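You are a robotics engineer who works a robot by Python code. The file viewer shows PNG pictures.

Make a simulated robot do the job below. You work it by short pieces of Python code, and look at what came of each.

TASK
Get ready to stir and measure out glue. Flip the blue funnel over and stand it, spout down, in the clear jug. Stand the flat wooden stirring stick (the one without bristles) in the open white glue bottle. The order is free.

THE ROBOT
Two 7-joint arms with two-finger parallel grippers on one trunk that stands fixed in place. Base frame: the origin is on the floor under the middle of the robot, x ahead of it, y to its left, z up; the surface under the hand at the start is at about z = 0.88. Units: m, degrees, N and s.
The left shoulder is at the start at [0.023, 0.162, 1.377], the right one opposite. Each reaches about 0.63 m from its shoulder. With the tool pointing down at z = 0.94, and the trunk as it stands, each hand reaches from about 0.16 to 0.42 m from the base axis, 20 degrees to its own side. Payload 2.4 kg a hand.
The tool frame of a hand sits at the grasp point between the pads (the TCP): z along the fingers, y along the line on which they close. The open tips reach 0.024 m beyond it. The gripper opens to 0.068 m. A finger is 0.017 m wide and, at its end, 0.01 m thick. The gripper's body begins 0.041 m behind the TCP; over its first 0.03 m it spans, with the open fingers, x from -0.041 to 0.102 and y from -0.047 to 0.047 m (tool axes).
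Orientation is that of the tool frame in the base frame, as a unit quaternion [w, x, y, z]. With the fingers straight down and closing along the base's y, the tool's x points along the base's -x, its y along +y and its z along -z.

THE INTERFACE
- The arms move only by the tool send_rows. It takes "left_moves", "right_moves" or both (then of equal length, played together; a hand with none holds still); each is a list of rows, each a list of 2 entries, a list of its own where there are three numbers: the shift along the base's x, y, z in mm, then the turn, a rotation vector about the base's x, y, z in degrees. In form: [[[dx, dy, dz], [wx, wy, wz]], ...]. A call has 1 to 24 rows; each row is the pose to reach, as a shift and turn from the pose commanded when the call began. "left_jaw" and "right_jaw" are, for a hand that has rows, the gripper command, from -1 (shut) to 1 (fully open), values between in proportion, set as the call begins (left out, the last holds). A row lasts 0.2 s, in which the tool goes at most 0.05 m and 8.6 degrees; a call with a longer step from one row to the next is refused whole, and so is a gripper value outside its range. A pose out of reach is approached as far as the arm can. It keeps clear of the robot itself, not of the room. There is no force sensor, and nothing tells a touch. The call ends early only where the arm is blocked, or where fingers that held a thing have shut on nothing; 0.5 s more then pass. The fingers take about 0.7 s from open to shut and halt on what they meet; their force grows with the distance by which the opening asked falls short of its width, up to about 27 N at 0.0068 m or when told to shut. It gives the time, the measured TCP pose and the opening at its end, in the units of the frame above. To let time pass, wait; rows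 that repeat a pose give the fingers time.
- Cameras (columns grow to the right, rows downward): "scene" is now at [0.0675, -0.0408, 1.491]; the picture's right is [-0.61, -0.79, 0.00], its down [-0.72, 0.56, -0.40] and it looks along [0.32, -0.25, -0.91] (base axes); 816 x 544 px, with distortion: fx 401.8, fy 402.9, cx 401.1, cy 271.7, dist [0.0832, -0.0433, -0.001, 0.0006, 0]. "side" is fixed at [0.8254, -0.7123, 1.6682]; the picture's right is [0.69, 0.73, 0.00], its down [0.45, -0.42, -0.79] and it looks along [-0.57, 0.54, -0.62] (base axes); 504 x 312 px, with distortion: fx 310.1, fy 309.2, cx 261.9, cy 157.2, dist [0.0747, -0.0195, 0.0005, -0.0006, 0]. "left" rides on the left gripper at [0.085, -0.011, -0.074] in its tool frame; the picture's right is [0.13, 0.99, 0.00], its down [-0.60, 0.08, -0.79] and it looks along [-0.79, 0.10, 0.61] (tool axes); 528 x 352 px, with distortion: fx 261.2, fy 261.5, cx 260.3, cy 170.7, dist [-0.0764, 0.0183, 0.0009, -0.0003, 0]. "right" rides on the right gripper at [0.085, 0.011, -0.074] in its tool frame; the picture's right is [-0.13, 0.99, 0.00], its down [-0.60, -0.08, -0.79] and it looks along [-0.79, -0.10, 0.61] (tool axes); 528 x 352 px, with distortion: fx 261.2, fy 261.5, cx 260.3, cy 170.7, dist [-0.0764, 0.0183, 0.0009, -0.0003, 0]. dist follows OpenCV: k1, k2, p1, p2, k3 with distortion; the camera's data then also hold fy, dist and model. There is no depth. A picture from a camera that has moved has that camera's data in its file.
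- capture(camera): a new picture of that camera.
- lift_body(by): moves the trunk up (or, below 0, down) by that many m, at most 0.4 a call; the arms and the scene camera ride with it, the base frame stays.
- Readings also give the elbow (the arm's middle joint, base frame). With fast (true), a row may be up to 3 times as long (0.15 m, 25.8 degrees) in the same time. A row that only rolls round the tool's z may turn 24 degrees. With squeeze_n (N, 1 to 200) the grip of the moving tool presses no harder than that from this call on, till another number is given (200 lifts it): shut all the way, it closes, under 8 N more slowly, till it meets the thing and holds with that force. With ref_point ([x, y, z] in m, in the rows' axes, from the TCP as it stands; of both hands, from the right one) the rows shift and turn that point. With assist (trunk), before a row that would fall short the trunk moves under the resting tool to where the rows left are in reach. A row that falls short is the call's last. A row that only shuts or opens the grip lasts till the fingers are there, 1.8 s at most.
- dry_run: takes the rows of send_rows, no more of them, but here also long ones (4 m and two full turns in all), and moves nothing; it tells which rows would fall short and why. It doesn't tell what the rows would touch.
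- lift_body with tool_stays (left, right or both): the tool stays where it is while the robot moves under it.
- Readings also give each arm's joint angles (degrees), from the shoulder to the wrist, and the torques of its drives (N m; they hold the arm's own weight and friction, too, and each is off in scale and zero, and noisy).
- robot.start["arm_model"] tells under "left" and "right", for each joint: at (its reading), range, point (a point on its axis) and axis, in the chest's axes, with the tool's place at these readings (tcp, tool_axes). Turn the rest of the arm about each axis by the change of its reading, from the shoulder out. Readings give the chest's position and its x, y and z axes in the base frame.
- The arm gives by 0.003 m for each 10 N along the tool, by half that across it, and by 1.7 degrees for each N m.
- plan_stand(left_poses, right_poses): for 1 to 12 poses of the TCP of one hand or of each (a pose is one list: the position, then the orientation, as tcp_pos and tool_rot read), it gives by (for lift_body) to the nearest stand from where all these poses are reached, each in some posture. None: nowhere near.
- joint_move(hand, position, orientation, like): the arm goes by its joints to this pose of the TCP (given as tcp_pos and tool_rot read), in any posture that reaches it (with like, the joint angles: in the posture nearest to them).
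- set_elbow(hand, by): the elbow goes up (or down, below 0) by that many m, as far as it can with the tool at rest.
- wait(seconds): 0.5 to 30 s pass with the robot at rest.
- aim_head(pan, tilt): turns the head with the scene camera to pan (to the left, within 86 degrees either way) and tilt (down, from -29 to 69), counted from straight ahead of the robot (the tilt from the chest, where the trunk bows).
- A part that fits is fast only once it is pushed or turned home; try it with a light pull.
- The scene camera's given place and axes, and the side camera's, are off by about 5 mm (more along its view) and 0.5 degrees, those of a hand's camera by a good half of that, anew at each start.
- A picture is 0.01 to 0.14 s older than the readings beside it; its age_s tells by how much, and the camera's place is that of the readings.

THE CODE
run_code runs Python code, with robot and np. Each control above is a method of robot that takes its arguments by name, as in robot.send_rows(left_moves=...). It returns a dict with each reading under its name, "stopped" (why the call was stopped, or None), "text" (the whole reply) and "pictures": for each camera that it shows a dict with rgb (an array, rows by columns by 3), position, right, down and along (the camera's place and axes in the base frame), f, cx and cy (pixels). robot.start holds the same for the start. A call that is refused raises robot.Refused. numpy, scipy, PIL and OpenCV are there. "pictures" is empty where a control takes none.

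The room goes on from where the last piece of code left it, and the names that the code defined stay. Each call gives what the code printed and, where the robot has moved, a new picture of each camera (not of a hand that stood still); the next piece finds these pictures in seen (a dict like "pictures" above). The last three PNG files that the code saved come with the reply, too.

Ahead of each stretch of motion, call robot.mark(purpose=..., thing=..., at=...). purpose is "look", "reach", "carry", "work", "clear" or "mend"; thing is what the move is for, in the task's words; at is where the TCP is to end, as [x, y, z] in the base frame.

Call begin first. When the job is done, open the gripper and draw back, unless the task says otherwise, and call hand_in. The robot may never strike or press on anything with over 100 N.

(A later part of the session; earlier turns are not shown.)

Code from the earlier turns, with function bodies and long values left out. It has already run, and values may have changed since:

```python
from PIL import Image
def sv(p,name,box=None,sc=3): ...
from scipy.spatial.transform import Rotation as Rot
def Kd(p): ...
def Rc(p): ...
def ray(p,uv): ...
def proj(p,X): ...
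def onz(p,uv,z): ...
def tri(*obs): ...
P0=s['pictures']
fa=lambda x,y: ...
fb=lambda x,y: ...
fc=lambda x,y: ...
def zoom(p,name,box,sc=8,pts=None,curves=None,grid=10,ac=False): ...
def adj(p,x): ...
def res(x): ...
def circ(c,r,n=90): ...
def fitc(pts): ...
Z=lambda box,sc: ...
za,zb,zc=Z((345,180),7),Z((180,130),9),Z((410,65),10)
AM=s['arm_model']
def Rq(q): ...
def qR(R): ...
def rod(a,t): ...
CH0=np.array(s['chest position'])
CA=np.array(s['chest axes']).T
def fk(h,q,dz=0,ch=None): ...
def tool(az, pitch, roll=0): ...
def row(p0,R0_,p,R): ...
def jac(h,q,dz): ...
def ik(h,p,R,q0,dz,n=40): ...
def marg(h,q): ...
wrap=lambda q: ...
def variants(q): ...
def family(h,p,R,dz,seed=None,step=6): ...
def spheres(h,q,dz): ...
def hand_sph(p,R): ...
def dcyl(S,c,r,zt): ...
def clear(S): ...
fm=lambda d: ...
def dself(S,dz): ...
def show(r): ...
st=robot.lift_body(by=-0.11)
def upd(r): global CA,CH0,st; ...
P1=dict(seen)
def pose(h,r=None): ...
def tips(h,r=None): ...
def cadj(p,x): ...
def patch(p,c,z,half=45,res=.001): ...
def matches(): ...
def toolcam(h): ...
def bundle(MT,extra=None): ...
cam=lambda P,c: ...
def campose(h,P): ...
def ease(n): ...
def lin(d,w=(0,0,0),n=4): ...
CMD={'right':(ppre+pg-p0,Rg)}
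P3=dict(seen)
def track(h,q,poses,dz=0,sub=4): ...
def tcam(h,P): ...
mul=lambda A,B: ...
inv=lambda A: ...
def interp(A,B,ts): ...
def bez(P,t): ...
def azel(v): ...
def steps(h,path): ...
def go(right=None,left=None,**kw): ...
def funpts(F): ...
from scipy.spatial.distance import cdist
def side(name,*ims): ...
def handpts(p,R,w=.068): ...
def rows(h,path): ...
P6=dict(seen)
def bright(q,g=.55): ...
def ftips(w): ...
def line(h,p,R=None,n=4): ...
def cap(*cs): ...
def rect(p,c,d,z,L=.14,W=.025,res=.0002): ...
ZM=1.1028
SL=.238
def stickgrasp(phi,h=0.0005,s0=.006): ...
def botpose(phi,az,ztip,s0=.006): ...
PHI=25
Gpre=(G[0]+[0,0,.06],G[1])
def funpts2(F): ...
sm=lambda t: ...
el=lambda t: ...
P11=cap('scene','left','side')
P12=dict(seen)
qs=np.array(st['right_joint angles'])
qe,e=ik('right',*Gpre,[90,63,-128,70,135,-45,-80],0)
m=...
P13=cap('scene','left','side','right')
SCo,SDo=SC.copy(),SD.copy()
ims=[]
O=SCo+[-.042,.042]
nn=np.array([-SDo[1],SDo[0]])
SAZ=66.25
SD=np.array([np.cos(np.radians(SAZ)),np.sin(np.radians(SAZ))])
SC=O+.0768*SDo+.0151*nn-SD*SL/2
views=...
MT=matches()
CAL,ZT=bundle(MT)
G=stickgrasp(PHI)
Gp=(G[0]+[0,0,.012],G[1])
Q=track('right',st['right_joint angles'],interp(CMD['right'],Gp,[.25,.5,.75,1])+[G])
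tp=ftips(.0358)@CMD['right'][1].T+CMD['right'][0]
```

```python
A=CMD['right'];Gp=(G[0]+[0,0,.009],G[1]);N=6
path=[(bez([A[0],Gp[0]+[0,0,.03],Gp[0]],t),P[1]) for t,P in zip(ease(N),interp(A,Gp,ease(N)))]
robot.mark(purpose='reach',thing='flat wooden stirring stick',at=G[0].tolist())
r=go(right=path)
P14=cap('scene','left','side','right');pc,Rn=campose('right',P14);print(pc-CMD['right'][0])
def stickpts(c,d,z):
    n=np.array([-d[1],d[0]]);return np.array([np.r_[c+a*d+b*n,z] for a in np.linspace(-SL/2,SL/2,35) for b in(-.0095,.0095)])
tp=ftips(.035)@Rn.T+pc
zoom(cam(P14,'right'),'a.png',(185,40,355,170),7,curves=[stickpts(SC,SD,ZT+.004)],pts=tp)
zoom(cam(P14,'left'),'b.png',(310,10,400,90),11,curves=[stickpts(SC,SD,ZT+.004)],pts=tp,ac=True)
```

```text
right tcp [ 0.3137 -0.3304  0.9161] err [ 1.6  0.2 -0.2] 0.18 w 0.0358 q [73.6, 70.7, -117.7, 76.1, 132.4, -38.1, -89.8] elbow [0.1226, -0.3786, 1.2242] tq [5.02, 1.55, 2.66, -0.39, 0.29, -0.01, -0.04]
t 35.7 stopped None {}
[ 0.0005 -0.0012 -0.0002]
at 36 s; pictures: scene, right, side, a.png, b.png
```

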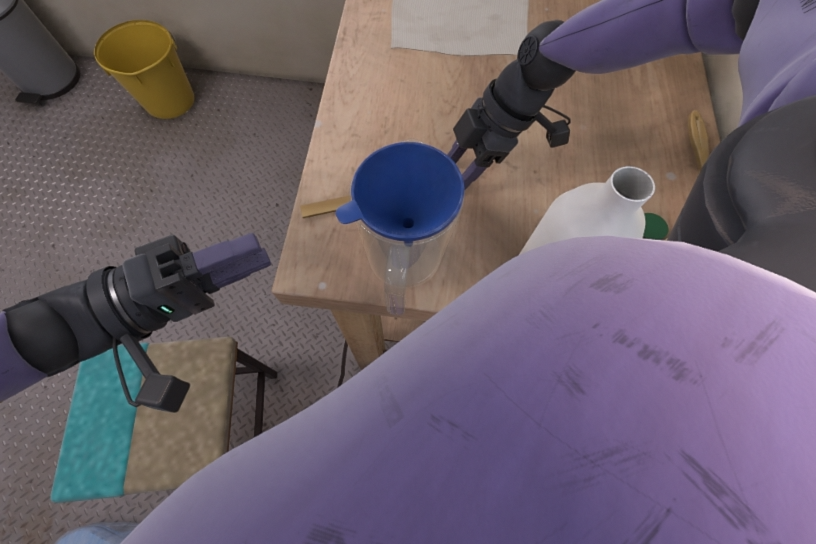

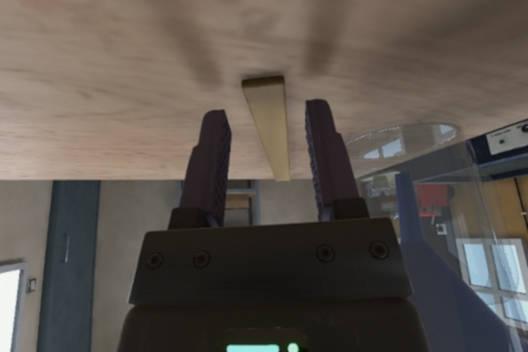

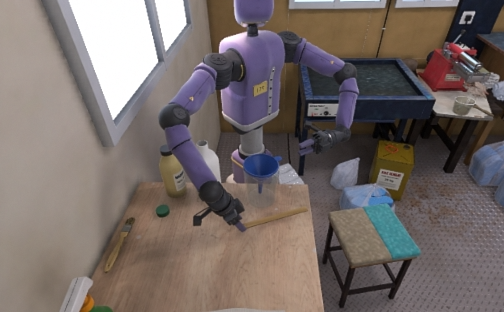

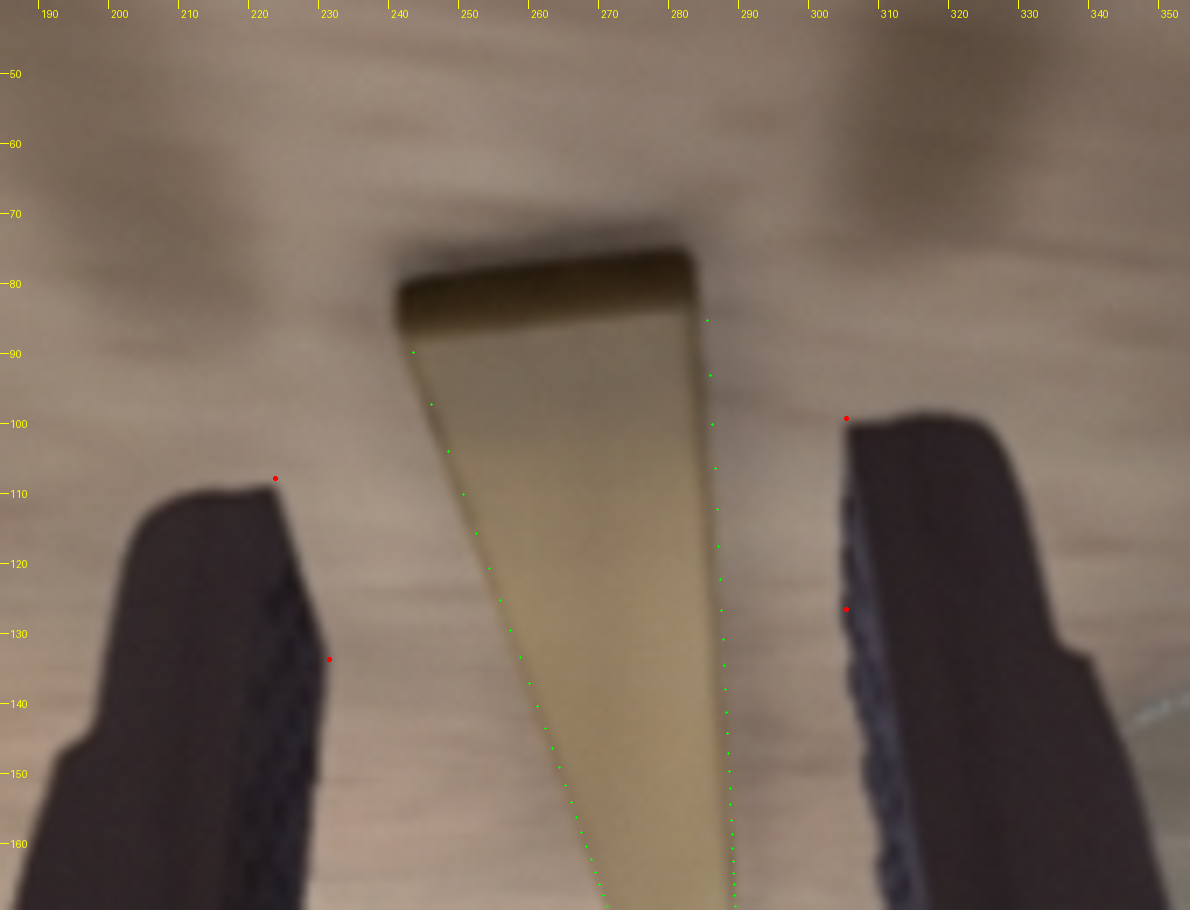

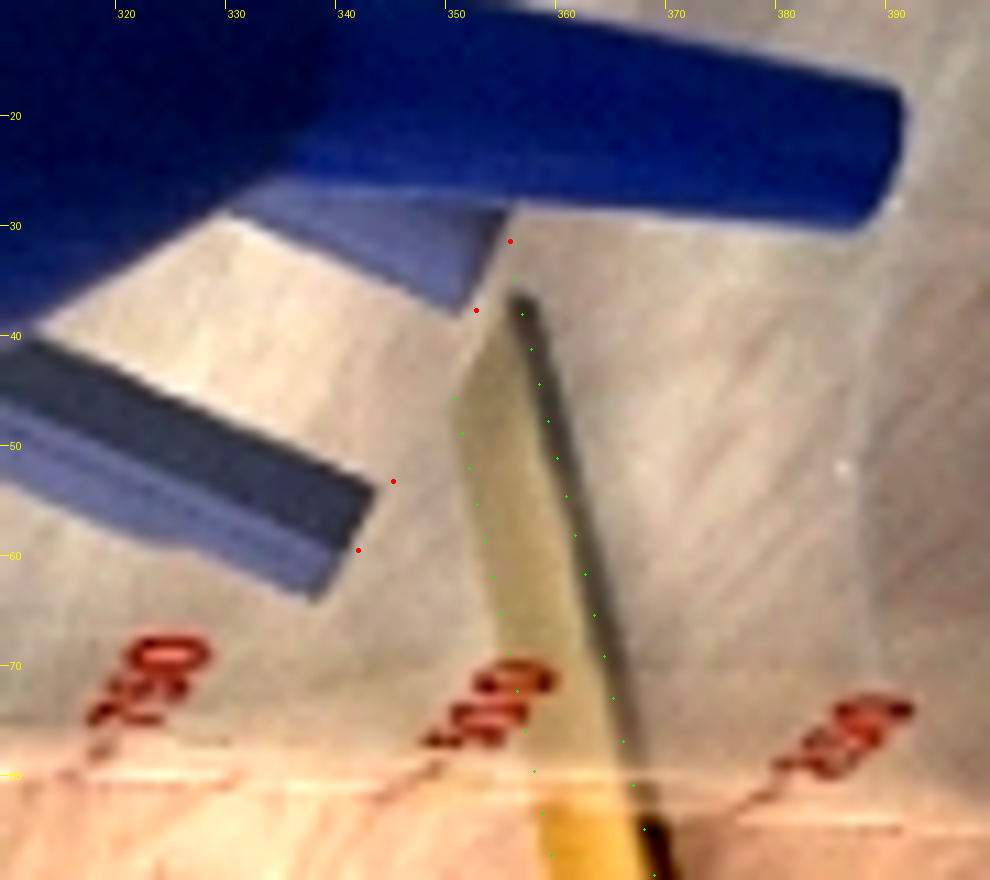

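```python
A=CMD['right'];pg2=A[0]+[0,0,-.010]
robot.mark(purpose='reach',thing='flat wooden stirring stick',at=pg2.tolist())
r=go(right=line('right',pg2,n=2),right_jaw=-0.15)
P15=cap('left','right');pc,Rn=campose('right',P15);print(pc-CMD['right'][0])
zoom(bright(cam(P15,'right'),.7),'a.png',(195,70,345,170),8)
```

```text
right tcp [ 0.3128 -0.3313  0.9076] err [ 0.7 -0.7  1.3] 0.33 w 0.029 q [70.8, 69.1, -116.5, 73.4, 134.7, -37.7, -92.3] elbow [0.1253, -0.3752, 1.2174] tq [4.95, 2.13, 2.41, -0.28, 0.34, 0.03, -0.08]
t 36.6 stopped None {}
[ 0.0007 -0.0015  0.0011]
at 37 s; pictures: scene, right, side, a.png
```

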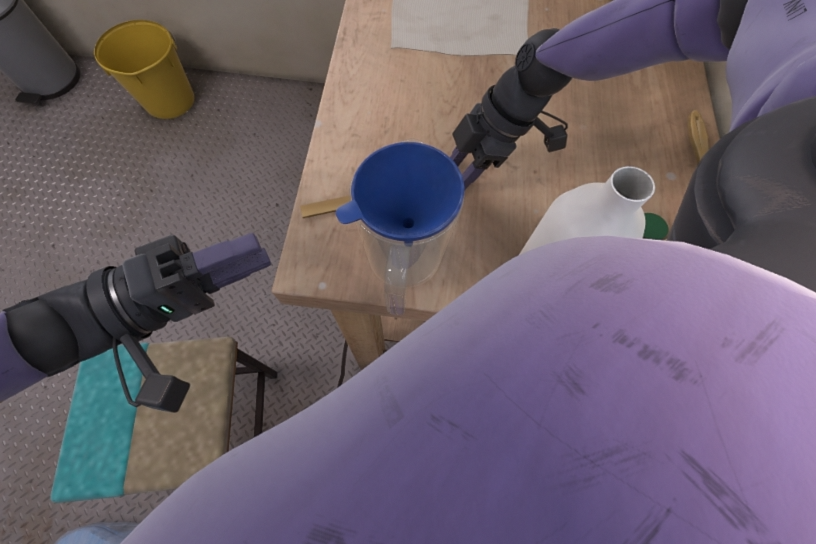

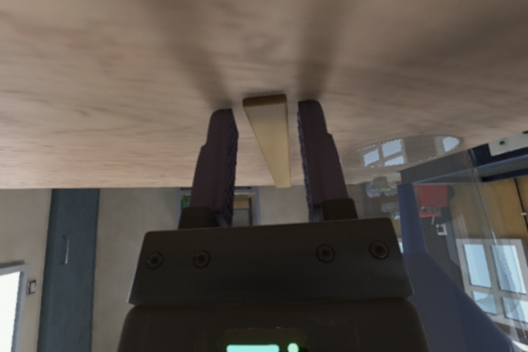

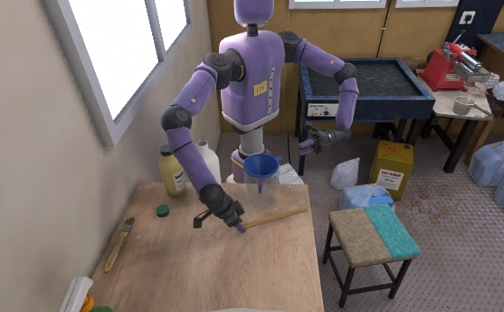

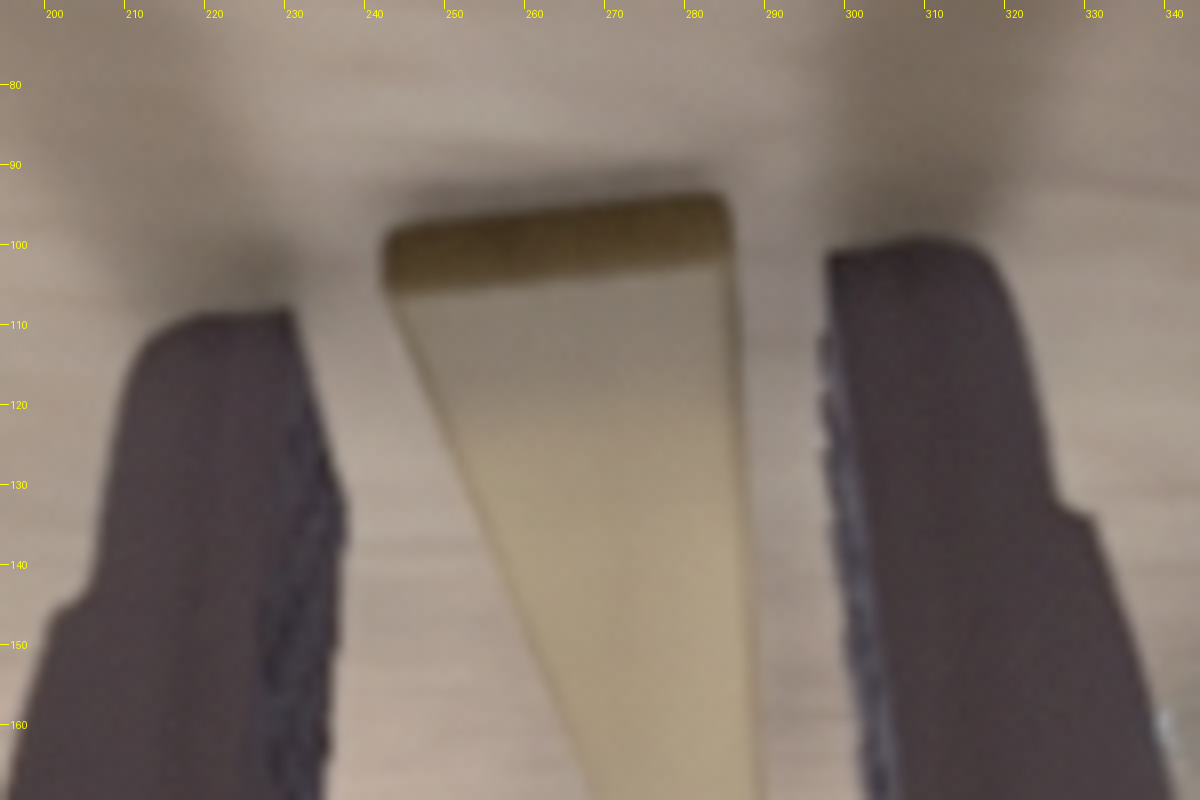

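```python
A=CMD['right'];pg2=A[0]+[0,0,-.0017]
robot.mark(purpose='reach',thing='flat wooden stirring stick',at=pg2.tolist())
r=go(right=[(pg2,A[1])])
P16=cap('right')
r=go(right=[CMD['right']],right_jaw=-1)
P17=cap('right','left');pc,Rn=campose('right',P17);print(pc-CMD['right'][0])
side('a.png',zoom(bright(cam(P16,'right'),.7),None,(205,80,335,200),6),zoom(bright(cam(P17,'right'),.7),None,(205,80,335,200),6))
```

```text
right tcp [ 0.3124 -0.3316  0.9055] err [ 0.3 -1.   0.9] 0.33 w 0.029 q [70.4, 68.9, -116.3, 73.2, 135.0, -37.5, -92.6] elbow [0.1248, -0.3761, 1.2161] tq [5.7, 2.6, 2.16, -0.29, 0.26, 0.0, -0.03]
t 37.0 stopped None {}
right tcp [ 0.3126 -0.3325  0.9053] err [ 0.5 -1.9  0.7] 0.29 w 0.0189 q [70.1, 68.8, -116.0, 72.6, 135.5, -37.7, -93.1] elbow [0.1248, -0.3761, 1.2161] tq [3.9, 1.8, 1.19, -0.07, 0.04, -0.12, 0.0]
t 38.0 stopped None {}
[ 0.001  -0.002   0.0017]
at 38 s; pictures: scene, right, side, a.png
```

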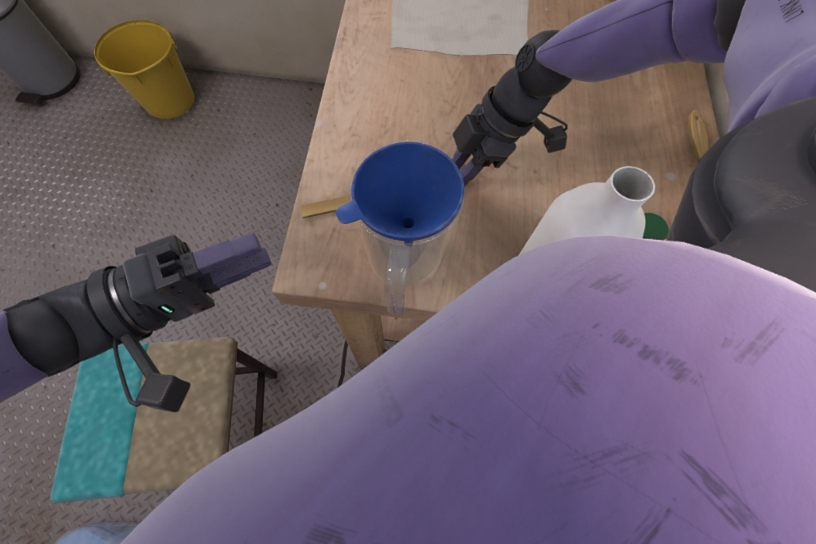

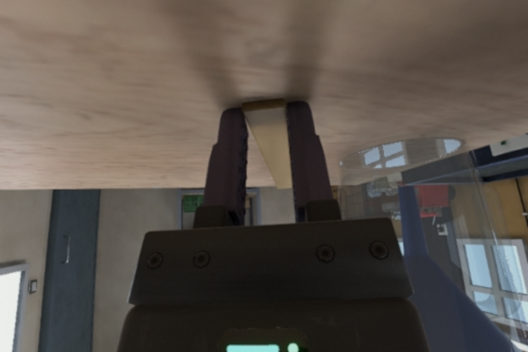

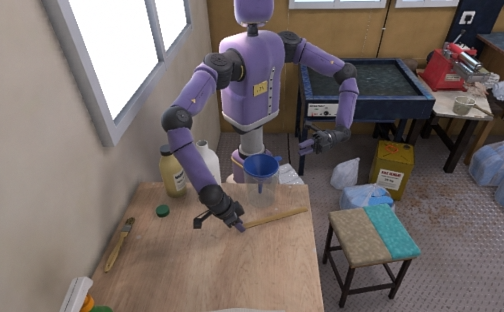

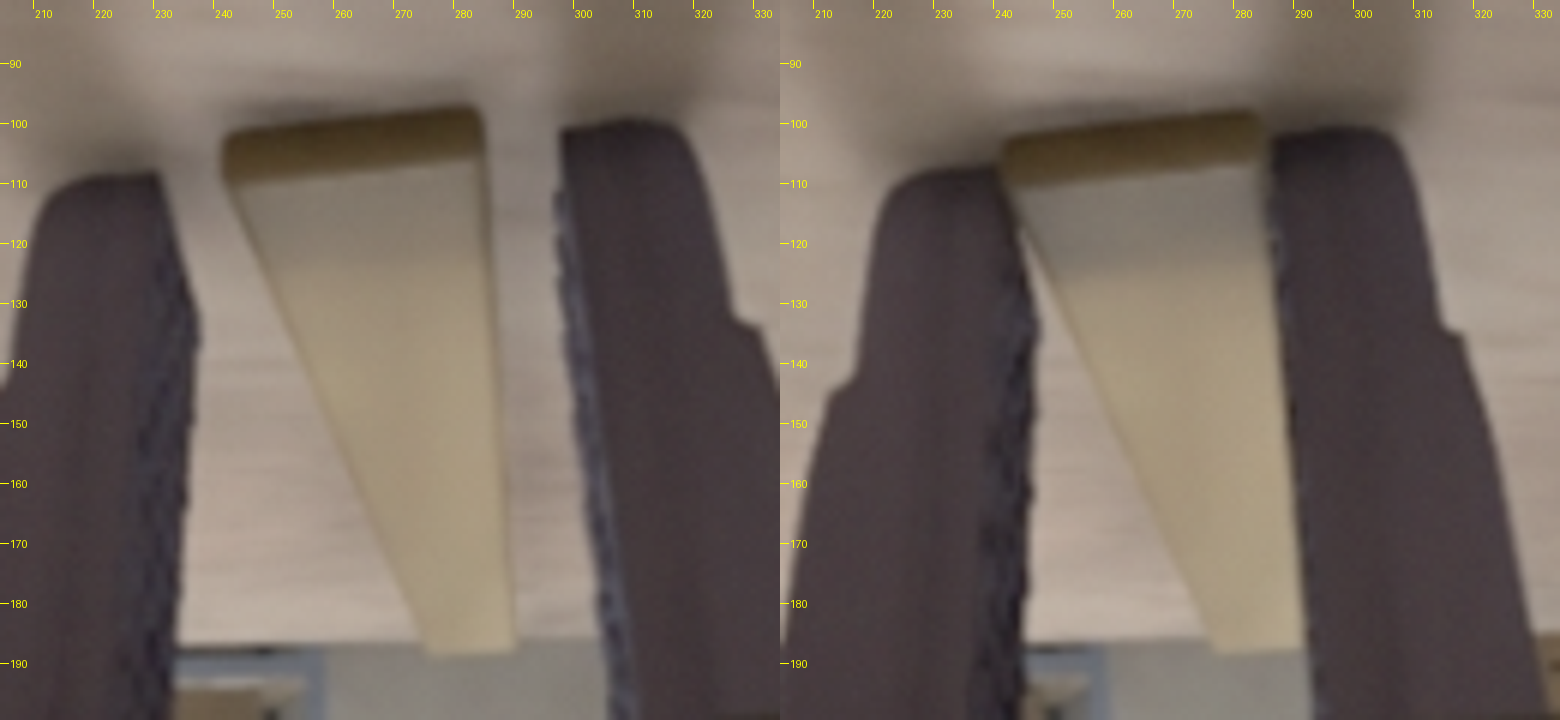

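```python
A=CMD['right'];pl=A[0]+[.011,-.005,.04]
B0=botpose(PHI,-160,ZT+.008)
robot.mark(purpose='carry',thing='flat wooden stirring stick',at=B0[0].tolist())
r=go(right=[(bez([A[0],A[0]+[0,0,.025],pl],t),A[1]) for t in(.15,.42,.75,1)])
P18=cap('right','left')
side('a.png',zoom(bright(cam(P17,'right'),.7),None,(205,80,335,200),6),zoom(bright(cam(P18,'right'),.7),None,(205,80,335,200),6))
```

```text
right tcp [ 0.3226 -0.3365  0.9445] err [-0.5 -0.9 -0.1] 0.21 w 0.0189 q [82.3, 72.6, -121.2, 77.7, 130.2, -42.8, -86.3] elbow [0.1156, -0.3838, 1.2354] tq [5.81, 0.63, 2.49, -0.36, 0.36, -0.02, -0.08]
t 39.2 stopped None {}
at 39 s; pictures: scene, right, side, a.png
```

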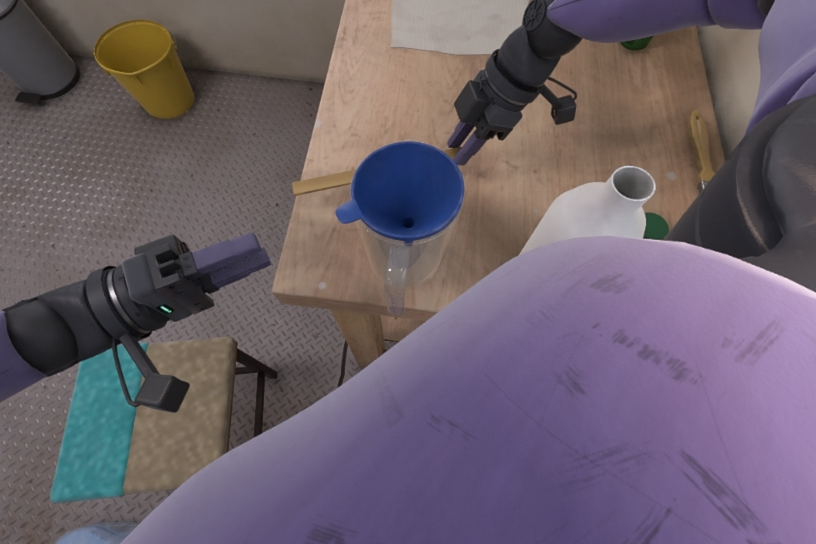

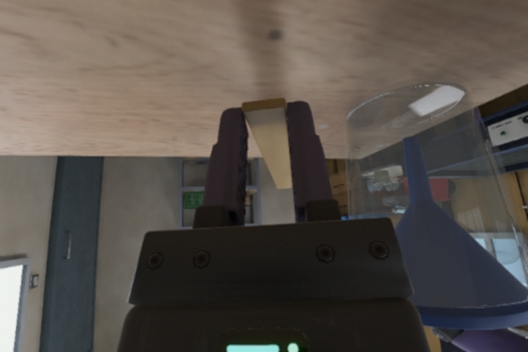

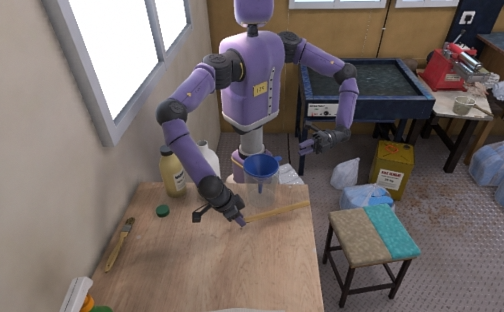

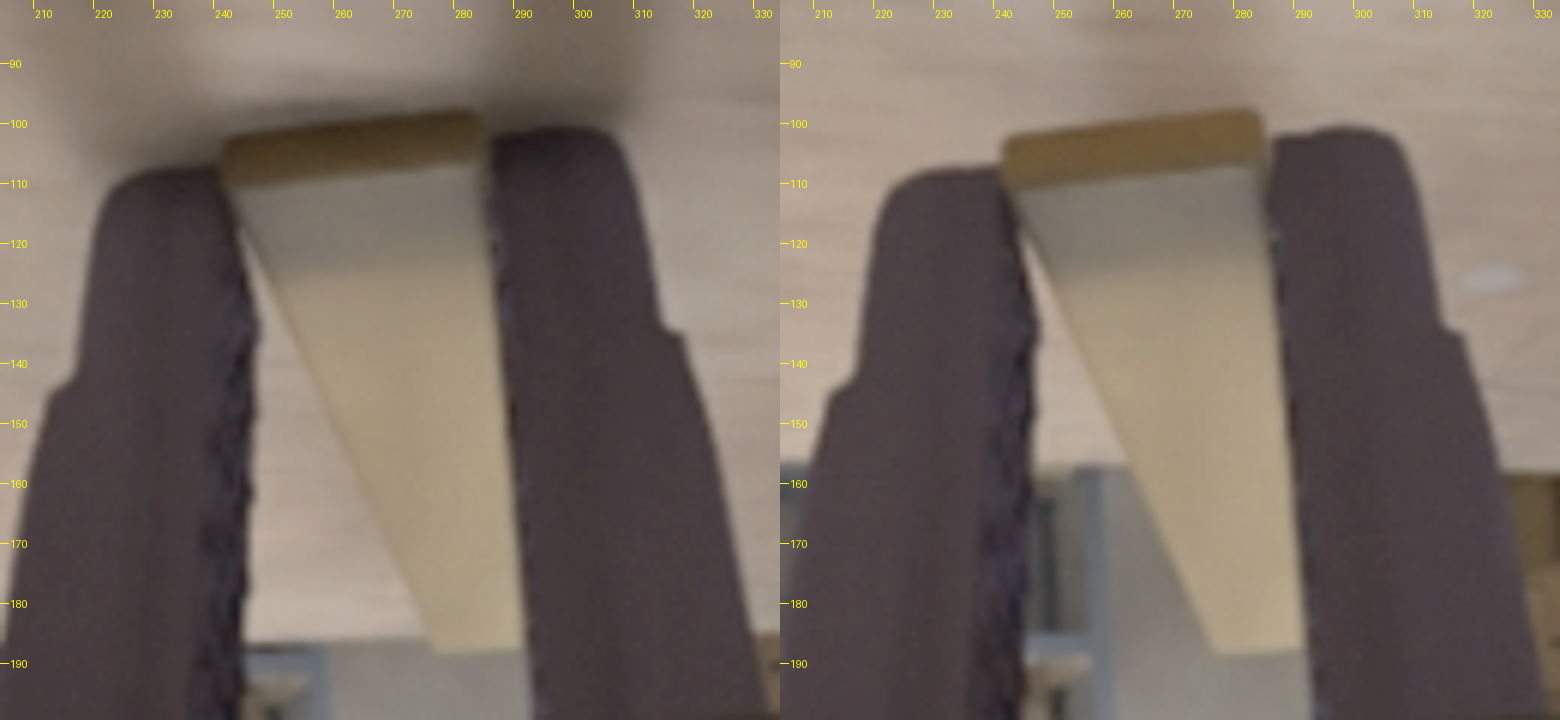

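```python
print('mouth',tri((cam(P1,'scene'),(631.2,182.8)),(cam(P0,'side'),zb(198,117))))
CAs,CHs=CA.copy(),CH0.copy()
for tilt,cx in((0.0,.005),(-.03,-.002)):
  CA=rod([0,1,0],tilt);CH0=np.array([cx,-.003,1.267])+[.004,-.003,-.002]
  for az in(-135,-145,-155):
    for dz in(.31,.33,.35):
        o=[]
        for ztip in(ZM+.02,ZT+.006):
            B=botpose(PHI,az,ztip);F=[q for q in family('right',*B,dz,step=4,seed=[80,50,-130,90,95,-100,20]) if q[2]<0 and q[5]<0 and q[1]<100]
            if not F: o.append('-');continue
            q=max(F,key=lambda q:marg('right',q));o.append(f"m{marg('right',q):.0f} {q.round().astype(int).tolist()} j3max {max(q[2] for q in F):.0f} self{dself(spheres('right',q,dz),dz)*1000:.0f}")
        print(tilt,az,dz,' | '.join(o))
CA,CH0=CAs,CHs
for az in(-145,-155):
    print(robot.plan_stand(right_poses=[B[0].tolist()+qR(B[1]) for B in(botpose(PHI,az,z) for z in(ZM+.02,1.0,ZT+.006))])['text'])
```

```text
mouth (array([ 0.1202, -0.307 ,  1.1021]), [np.float64(0.1), np.float64(0.1)])
0.0 -135 0.31 m7 [97, 51, -140, 123, 98, -108, 27] j3max -135 self101 | m25 [41, 22, -122, 47, 79, -90, 2] j3max -1 self67
0.0 -135 0.33 m8 [91, 50, -139, 120, 95, -107, 27] j3max -128 self101 | m24 [32, 14, -107, 26, 66, -90, -9] j3max -1 self35
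0.0 -135 0.35 m9 [85, 49, -136, 116, 93, -106, 26] j3max -123 self101 | -
0.0 -145 0.31 m7 [97, 54, -139, 117, 103, -108, 26] j3max -128 self121 | m25 [41, 20, -122, 36, 88, -90, -4] j3max -2 self60
0.0 -145 0.33 m9 [91, 53, -137, 114, 100, -106, 26] j3max -123 self121 | -
0.0 -145 0.35 m10 [86, 52, -135, 110, 98, -105, 25] j3max -118 self121 | -
0.0 -155 0.31 m7 [97, 58, -138, 112, 107, -108, 25] j3max -127 self137 | -
0.0 -155 0.33 m9 [91, 56, -136, 108, 105, -106, 25] j3max -119 self137 | -
0.0 -155 0.35 m11 [87, 54, -136, 104, 104, -103, 23] j3max -113 self137 | -
-0.03 -135 0.31 m6 [95, 50, -141, 121, 99, -108, 26] j3max -135 self105 | m25 [40, 20, -122, 44, 80, -90, 0] j3max -2 self62
-0.03 -135 0.33 m8 [90, 49, -139, 118, 96, -107, 26] j3max -128 self105 | m9 [22, 3, -13, 11, -26, -91, -24] j3max -2 self13
-0.03 -135 0.35 m9 [84, 48, -137, 114, 93, -106, 25] j3max -123 self105 | -
-0.03 -145 0.31 m7 [96, 53, -139, 115, 103, -108, 25] j3max -128 self125 | m25 [38, 17, -122, 30, 89, -90, -7] j3max -0 self52
-0.03 -145 0.33 m9 [90, 52, -137, 112, 101, -106, 24] j3max -123 self125 | -
-0.03 -145 0.35 m10 [84, 51, -135, 108, 98, -105, 24] j3max -118 self125 | -
-0.03 -155 0.31 m7 [96, 56, -138, 110, 108, -108, 24] j3max -127 self139 | -
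-0.03 -155 0.33 m9 [90, 55, -136, 106, 105, -106, 24] j3max -119 self139 | -
-0.03 -155 0.35 m11 [86, 52, -136, 102, 104, -103, 22] j3max -113 self139 | -
by: 0.0
by: 0.0
at 39 s; pictures: scene, side
```

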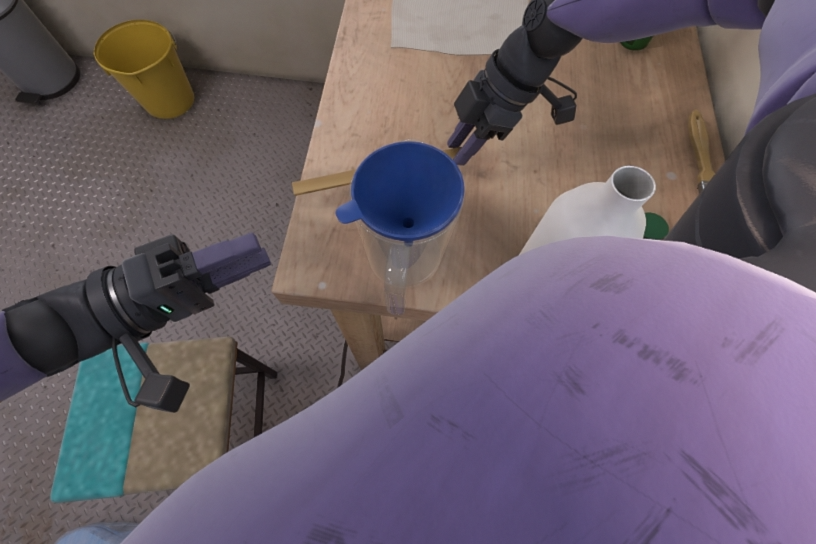

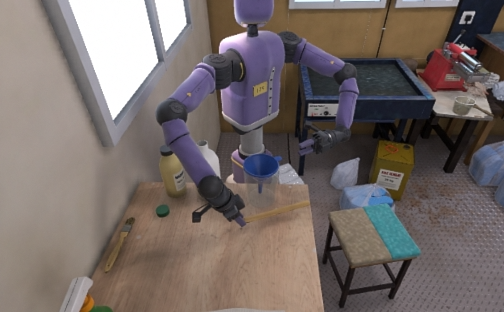

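```python
BOT=np.array([.1200,-.307]);ZM=1.1021
dS=np.array([-np.cos(np.radians(PHI)),0,np.sin(np.radians(PHI))]);nS=np.array([-np.sin(np.radians(PHI)),0,-np.cos(np.radians(PHI))])
TOP=np.array([.0085,0,.024])-.0052*dS+.0019*nS;TIPS=TOP+SL*dS
def botpose2(az,ztip):
    R=tool(az,PHI,180);return (np.r_[BOT,ztip]-R@TIPS,R)
def carry(A,B,N=20):
    out=[]
    for t in ease(N):
        R=interp(A,B,[t])[0][1];wa,wb=A[0]-.166*A[1][:,2],B[0]-.166*B[1][:,2]
        w=bez([wa,(wa+wb)/2+[.03,0,.01],wb],t);out.append((w+.166*R[:,2],R))
    return out
for tilt,cx in((0.0,.005),(-.03,-.002)):
  for az,dz in((-145,.30),(-145,.315),(-150,.305),(-155,.295),(-160,.36)):
    A=(CMD['right'][0]+[0,0,dz],CMD['right'][1]);B=botpose2(az,ZM+.02)
    path=carry(A,B,18)+[botpose2(az,z) for z in np.linspace(ZM-.02,ZT+.005,5)]
    T=mul((CH0,CA),inv((np.array([cx,-.003,1.267+dz]),rod([0,1,0],tilt))))
    print(tilt,az,dz,robot.dry_run(right_moves=rows('right',[mul(T,P) for P in path]))['text'])
A=(CMD['right'][0]+[0,0,.31],CMD['right'][1]);path=carry(A,botpose2(-145,ZM+.02),20);Q=track('right',st['right_joint angles'],path,dz=.31)
for P,q in zip(path,Q): print(P[0].round(3),(P[0]+P[1]@TIPS).round(3),q.round())
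```

```text
0.0 -145 0.3 every row is in reach
0.0 -145 0.315 every row is in reach
0.0 -150 0.305 every row is in reach
0.0 -155 0.295 every row is in reach
0.0 -160 0.36 right hand would fall short: row 22, 23 (row 22: the arm is stretched; short by 0.012 m and 0.0 degrees; the last pose is in reach with the trunk moved by -0.1 m; with assist the robot looks for a place from which the rows are in reach)
-0.03 -145 0.3 every row is in reach
-0.03 -145 0.315 every row is in reach
-0.03 -150 0.305 every row is in reach
-0.03 -155 0.295 every row is in reach
-0.03 -160 0.36 right hand would fall short: row 22, 23 (row 22: the arm is stretched; short by 0.018 m and 0.0 degrees; the last pose is in reach with the trunk moved by -0.1 m; with assist the robot looks for a place from which the rows are in reach)
[ 0.32  -0.336  1.253] [ 0.417 -0.123  1.219] [  83.   71. -123.   77.  128.  -43.  -82.]
[ 0.316 -0.336  1.251] [ 0.415 -0.126  1.205] [  85.   71. -125.   79.  123.  -43.  -76.]
[ 0.311 -0.336  1.25 ] [ 0.411 -0.131  1.189] [  88.   70. -128.   81.  117.  -43.  -69.]
[ 0.305 -0.337  1.249] [ 0.406 -0.137  1.171] [  91.   70. -131.   83.  111.  -44.  -61.]
[ 0.298 -0.337  1.249] [ 0.398 -0.145  1.154] [  93.   69. -134.   86.  105.  -46.  -53.]
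[ 0.289 -0.338  1.249] [ 0.388 -0.155  1.136] [  95.   68. -136.   89.  100.  -49.  -45.]
[ 0.279 -0.338  1.252] [ 0.375 -0.167  1.12 ] [  98.   67. -138.   91.   95.  -53.  -37.]
[ 0.268 -0.338  1.255] [ 0.36  -0.179  1.106] [  99.   66. -140.   94.   92.  -57.  -30.]
[ 0.256 -0.337  1.26 ] [ 0.343 -0.193  1.094] [ 101.   65. -142.   97.   89.  -62.  -24.]
[ 0.244 -0.336  1.266] [ 0.323 -0.207  1.085] [ 102.   64. -144.   99.   87.  -67.  -18.]
[ 0.231 -0.334  1.274] [ 0.301 -0.222  1.078] [ 104.   63. -145.  102.   87.  -72.  -12.]
[ 0.218 -0.332  1.283] [ 0.279 -0.236  1.075] [ 104.   61. -146.  104.   87.  -77.   -7.]
[ 0.205 -0.328  1.292] [ 0.255 -0.25   1.075] [ 105.   60. -147.  107.   88.  -81.   -2.]
[ 0.193 -0.324  1.303] [ 0.232 -0.263  1.078] [ 106.   58. -148.  109.   90.  -86.    2.]
[ 0.181 -0.319  1.313] [ 0.209 -0.274  1.083] [ 106.   57. -149.  111.   92.  -89.    7.]
[ 0.171 -0.314  1.324] [ 0.187 -0.284  1.09 ] [ 106.   55. -149.  113.   94.  -93.   11.]
[ 0.161 -0.309  1.334] [ 0.167 -0.292  1.098] [ 106.   54. -149.  115.   97.  -96.   15.]
[ 0.152 -0.303  1.343] [ 0.148 -0.298  1.106] [ 106.   52. -150.  116.  100.  -98.   19.]
[ 0.145 -0.298  1.351] [ 0.133 -0.303  1.115] [ 106.   51. -150.  118.  102. -100.   22.]
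[ 0.139 -0.294  1.357] [ 0.12  -0.307  1.122] [ 106.   50. -150.  119.  105. -101.   24.]
at 39 s; pictures: scene, side
```

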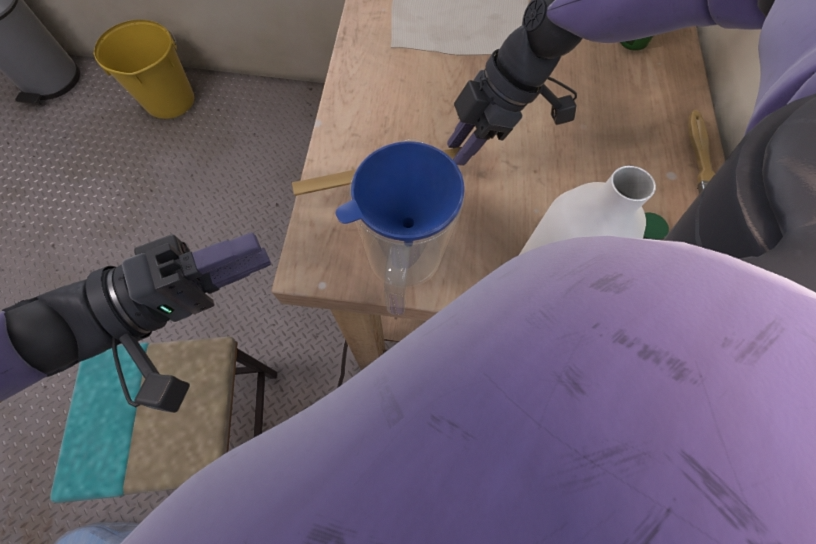

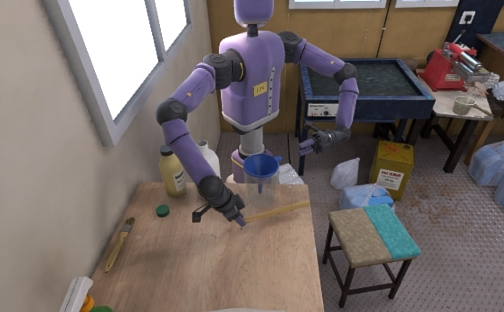

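```python
robot.mark(purpose='carry',thing='flat wooden stirring stick',at=botpose2(-148,ZT+.008)[0].tolist())
r=robot.lift_body(by=0.305);upd(r);show(r);print(r['chest axes'])
P19=cap('right','left')
for h in AM:
    print(h,pose(h)[0]-CMD[h][0],campose(h,P19)[0]-CMD[h][0],Rot.from_matrix(pose(h)[1]@CMD[h][1].T).as_rotvec(degrees=True))
    CMD[h]=((pose(h)[0]+campose(h,P19)[0])/2,pose(h)[1])
```

```text
stopped None
time 43.4
left_tcp_pos [0.304, -0.0165, 1.337]
left_tool_rot [-0.075, 0.074, 0.704, -0.703]
left_grip_width 0.0206
left_joint angles [69.2, 31.5, -117.5, 77.5, -161.5, -58.6, -49.6]
left_joint torques [8.99, 0.78, 4.06, 1.64, 0.47, -0.44, 0.01]
left_elbow [0.2191, 0.2677, 1.4863]
right_tcp_pos [0.3232, -0.3352, 1.2493]
right_tool_rot [0.181, -0.533, 0.818, 0.12]
right_grip_width 0.0189
right_joint angles [35.5, 70.2, -58.7, 74.7, 106.1, -57.1, -77.6]
right_joint torques [5.34, 5.77, 3.18, 0.77, 0.28, 0.11, 0.0]
right_elbow [0.0886, -0.3823, 1.5007]
trunk travel left (down, up) [-0.784, 0.065]
chest position [0.0059, -0.0026, 1.5729]
head pan, tilt [-37.9, 65.9]
[[1.0, 0.0, -0.0043], [0.0, 1.0, 0.0016], [0.0043, -0.0016, 1.0]]
left [-0.0011  0.0031  0.3053] [-0.0008  0.0018  0.3058] [ 0.089   0.0721 -0.0901]
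right [0.0001 0.0004 0.3047] [ 0.0004 -0.0023  0.3052] [ 0.1509  0.1447 -0.0315]
at 43 s; pictures: scene, right, left, side
```

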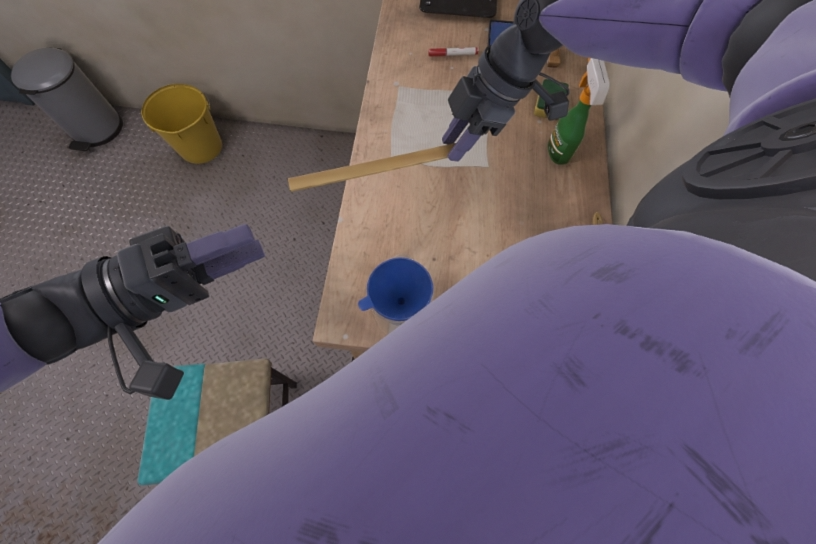

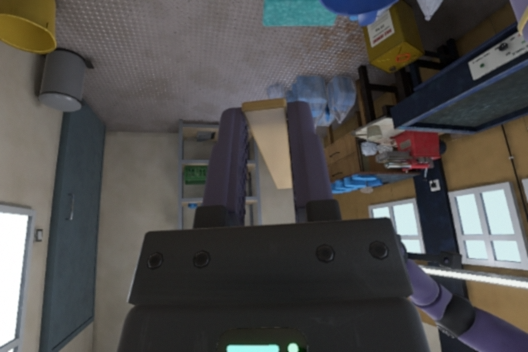

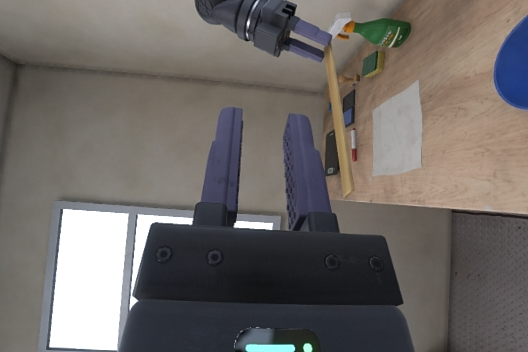

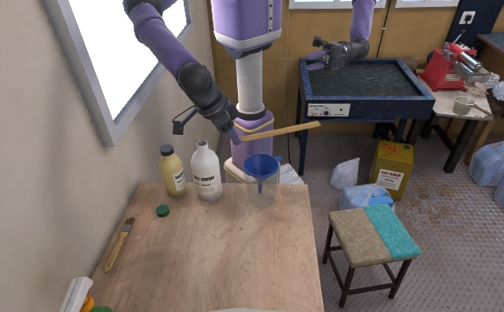

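```python
def carry(A,B,N=20):
    out=[]
    for t in ease(N):
        R=interp(A,B,[t])[0][1];wa,wb=A[0]-.166*A[1][:,2],B[0]-.166*B[1][:,2]
        w=bez([wa,(wa+wb)/2+[.04,0,.01],wb],t);p=w+.166*R[:,2]
        za,zb_=(A[0]+A[1]@TIPS)[2],(B[0]+B[1]@TIPS)[2];zt=zb_+(za-zb_)*(1-t)**3.2
        p[2]+=zt-(p+R@TIPS)[2];out.append((p,R))
    return out
for az in(-148,-155):
    B=botpose2(az,ZM+.018);path=carry(CMD['right'],B,19);print(steps('right',path))
    print(robot.dry_run(right_moves=rows('right',path+[botpose2(az,z) for z in np.linspace(ZM-.02,ZT+.005,5)]))['text'])
B=botpose2(-150,ZM+.018);path=carry(CMD['right'],B,20)
Q=track('right',st['right_joint angles'],path)
for P,q in list(zip(path,Q))[1::2]: print(P[0].round(3),(P[0]+P[1]@TIPS).round(3),q.round(),cdist(spheres('right',q,0)[:,:3],handpts(*CMD['left'],.02)).min().round(3))
```

```text
(np.float64(0.017226691651029306), np.float64(6.245484001766692))
every row is in reach
(np.float64(0.017309976876392397), np.float64(6.386172219543699))
every row is in reach
[ 0.318 -0.337  1.252] [ 0.417 -0.128  1.206] [ 39.  70. -61.  76.  99. -60. -69.] 0.277
[ 0.308 -0.339  1.26 ] [ 0.411 -0.14   1.183] [ 42.  71. -63.  81.  91. -65. -57.] 0.271
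[ 0.293 -0.34   1.273] [ 0.395 -0.158  1.161] [ 45.  72. -65.  88.  84. -74. -45.] 0.265
[ 0.274 -0.34   1.292] [ 0.369 -0.183  1.144] [ 48.  73. -66.  94.  79. -86. -33.] 0.256
[ 0.25  -0.339  1.313] [ 0.332 -0.211  1.132] [ 51.  73. -68. 100.  76. -99. -23.] 0.247
[ 0.224 -0.334  1.332] [ 0.287 -0.24   1.125] [  53.   72.  -69.  105.   76. -111.  -13.] 0.237
[ 0.198 -0.327  1.346] [ 0.238 -0.265  1.121] [  53.   71.  -71.  109.   78. -121.   -2.] 0.227
[ 0.174 -0.316  1.354] [ 0.191 -0.285  1.12 ] [  52.   69.  -72.  112.   82. -129.    9.] 0.218
[ 0.154 -0.305  1.356] [ 0.15  -0.299  1.12 ] [  50.   67.  -74.  113.   86. -133.   20.] 0.208
[ 0.14  -0.295  1.355] [ 0.12  -0.307  1.12 ] [  48.   65.  -76.  114.   90. -135.   29.] 0.193
at 43 s; pictures: scene, side
```

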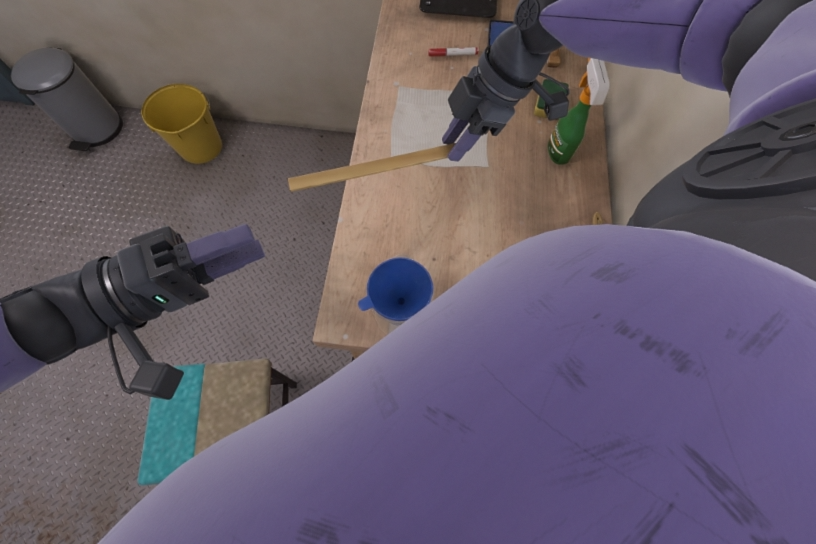

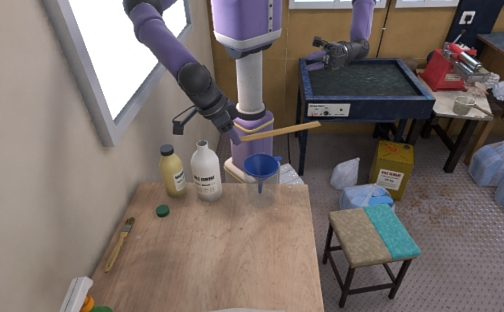

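```python
Pn=dict(seen)
X,e=tri((cam(Pn,'scene'),(290,184.5)),(cam(P19,'left'),(349,194)),(cam(Pn,'side'),(319,123.5)),(cam(P19,'right'),(283.7,187.0)))
print(CMD['right'][1].T@(X-CMD['right'][0]),TIPS,e)
B=botpose2(-152,ZM+.018);path=carry(CMD['right'],B,22)
txt=robot.dry_run(right_moves=rows('right',path))['text'];print(txt)
if txt.startswith('every') and np.linalg.norm(CMD['right'][1].T@(X-CMD['right'][0])-TIPS)<.007:
    robot.mark(purpose='carry',thing='flat wooden stirring stick',at=botpose2(-152,ZT+.008)[0].tolist())
    r=go(right=path)
```

```text
[-0.2041  0.0008  0.1207] [-0.2033  0.      0.1207] [np.float64(1.3), np.float64(0.6), np.float64(0.5), np.float64(0.6)]
every row is in reach
right tcp [ 0.1405 -0.2969  1.356 ] err [-0.2 -0.9  0.7] 0.6 w 0.0189 q [89.4, 61.7, -126.8, 114.5, 102.1, -115.0, 27.1] elbow [0.1548, -0.3622, 1.5539] tq [5.05, -0.53, 1.92, 0.8, 0.32, -0.6, -0.02]
t 49.6 stopped None {}
at 50 s; pictures: scene, right, side
```

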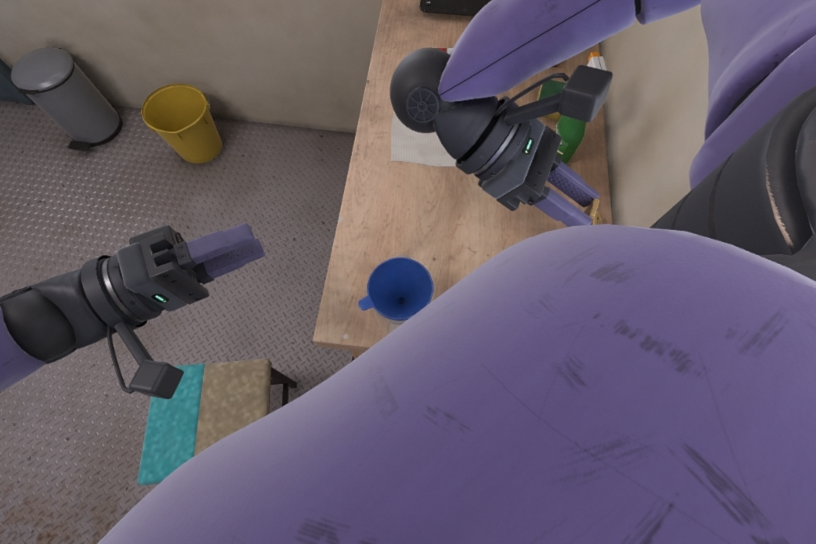

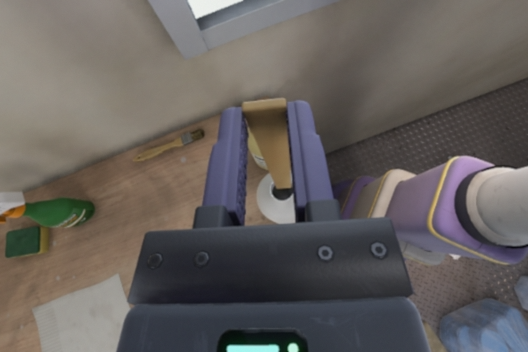

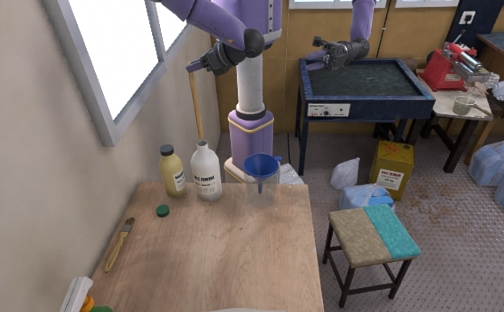

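```python
P20=cap('right','side');pc,Rn=campose('right',P20)
TIP2=np.array([-.2038,.0008,.1207]);tip=pc+Rn@TIP2;print(tip,Rn@dS,Rot.from_matrix(Rn@CMD['right'][1].T).as_rotvec(degrees=True),pc-CMD['right'][0])
tp=np.array([tip+Rn@[0,y,0] for y in(-.0095,.0095)]);tp=np.r_[tp,np.c_[tp[:,:2],[ZM,ZM]]]
mc=circ(np.r_[BOT,ZM],.015,24)
side('a.png',zoom(cam(P20,'right'),None,(252,165,312,228),13,curves=[mc],pts=tp),zoom(cam(P20,'side'),None,(182,118,222,160),19,curves=[mc],pts=tp))
```

```text
[ 0.1174 -0.3047  1.1194] [-0.0063  0.0056 -1.    ] [0.3191 0.3598 0.3228] [-0.001   0.0003 -0.0003]
at 50 s; pictures: a.png
```

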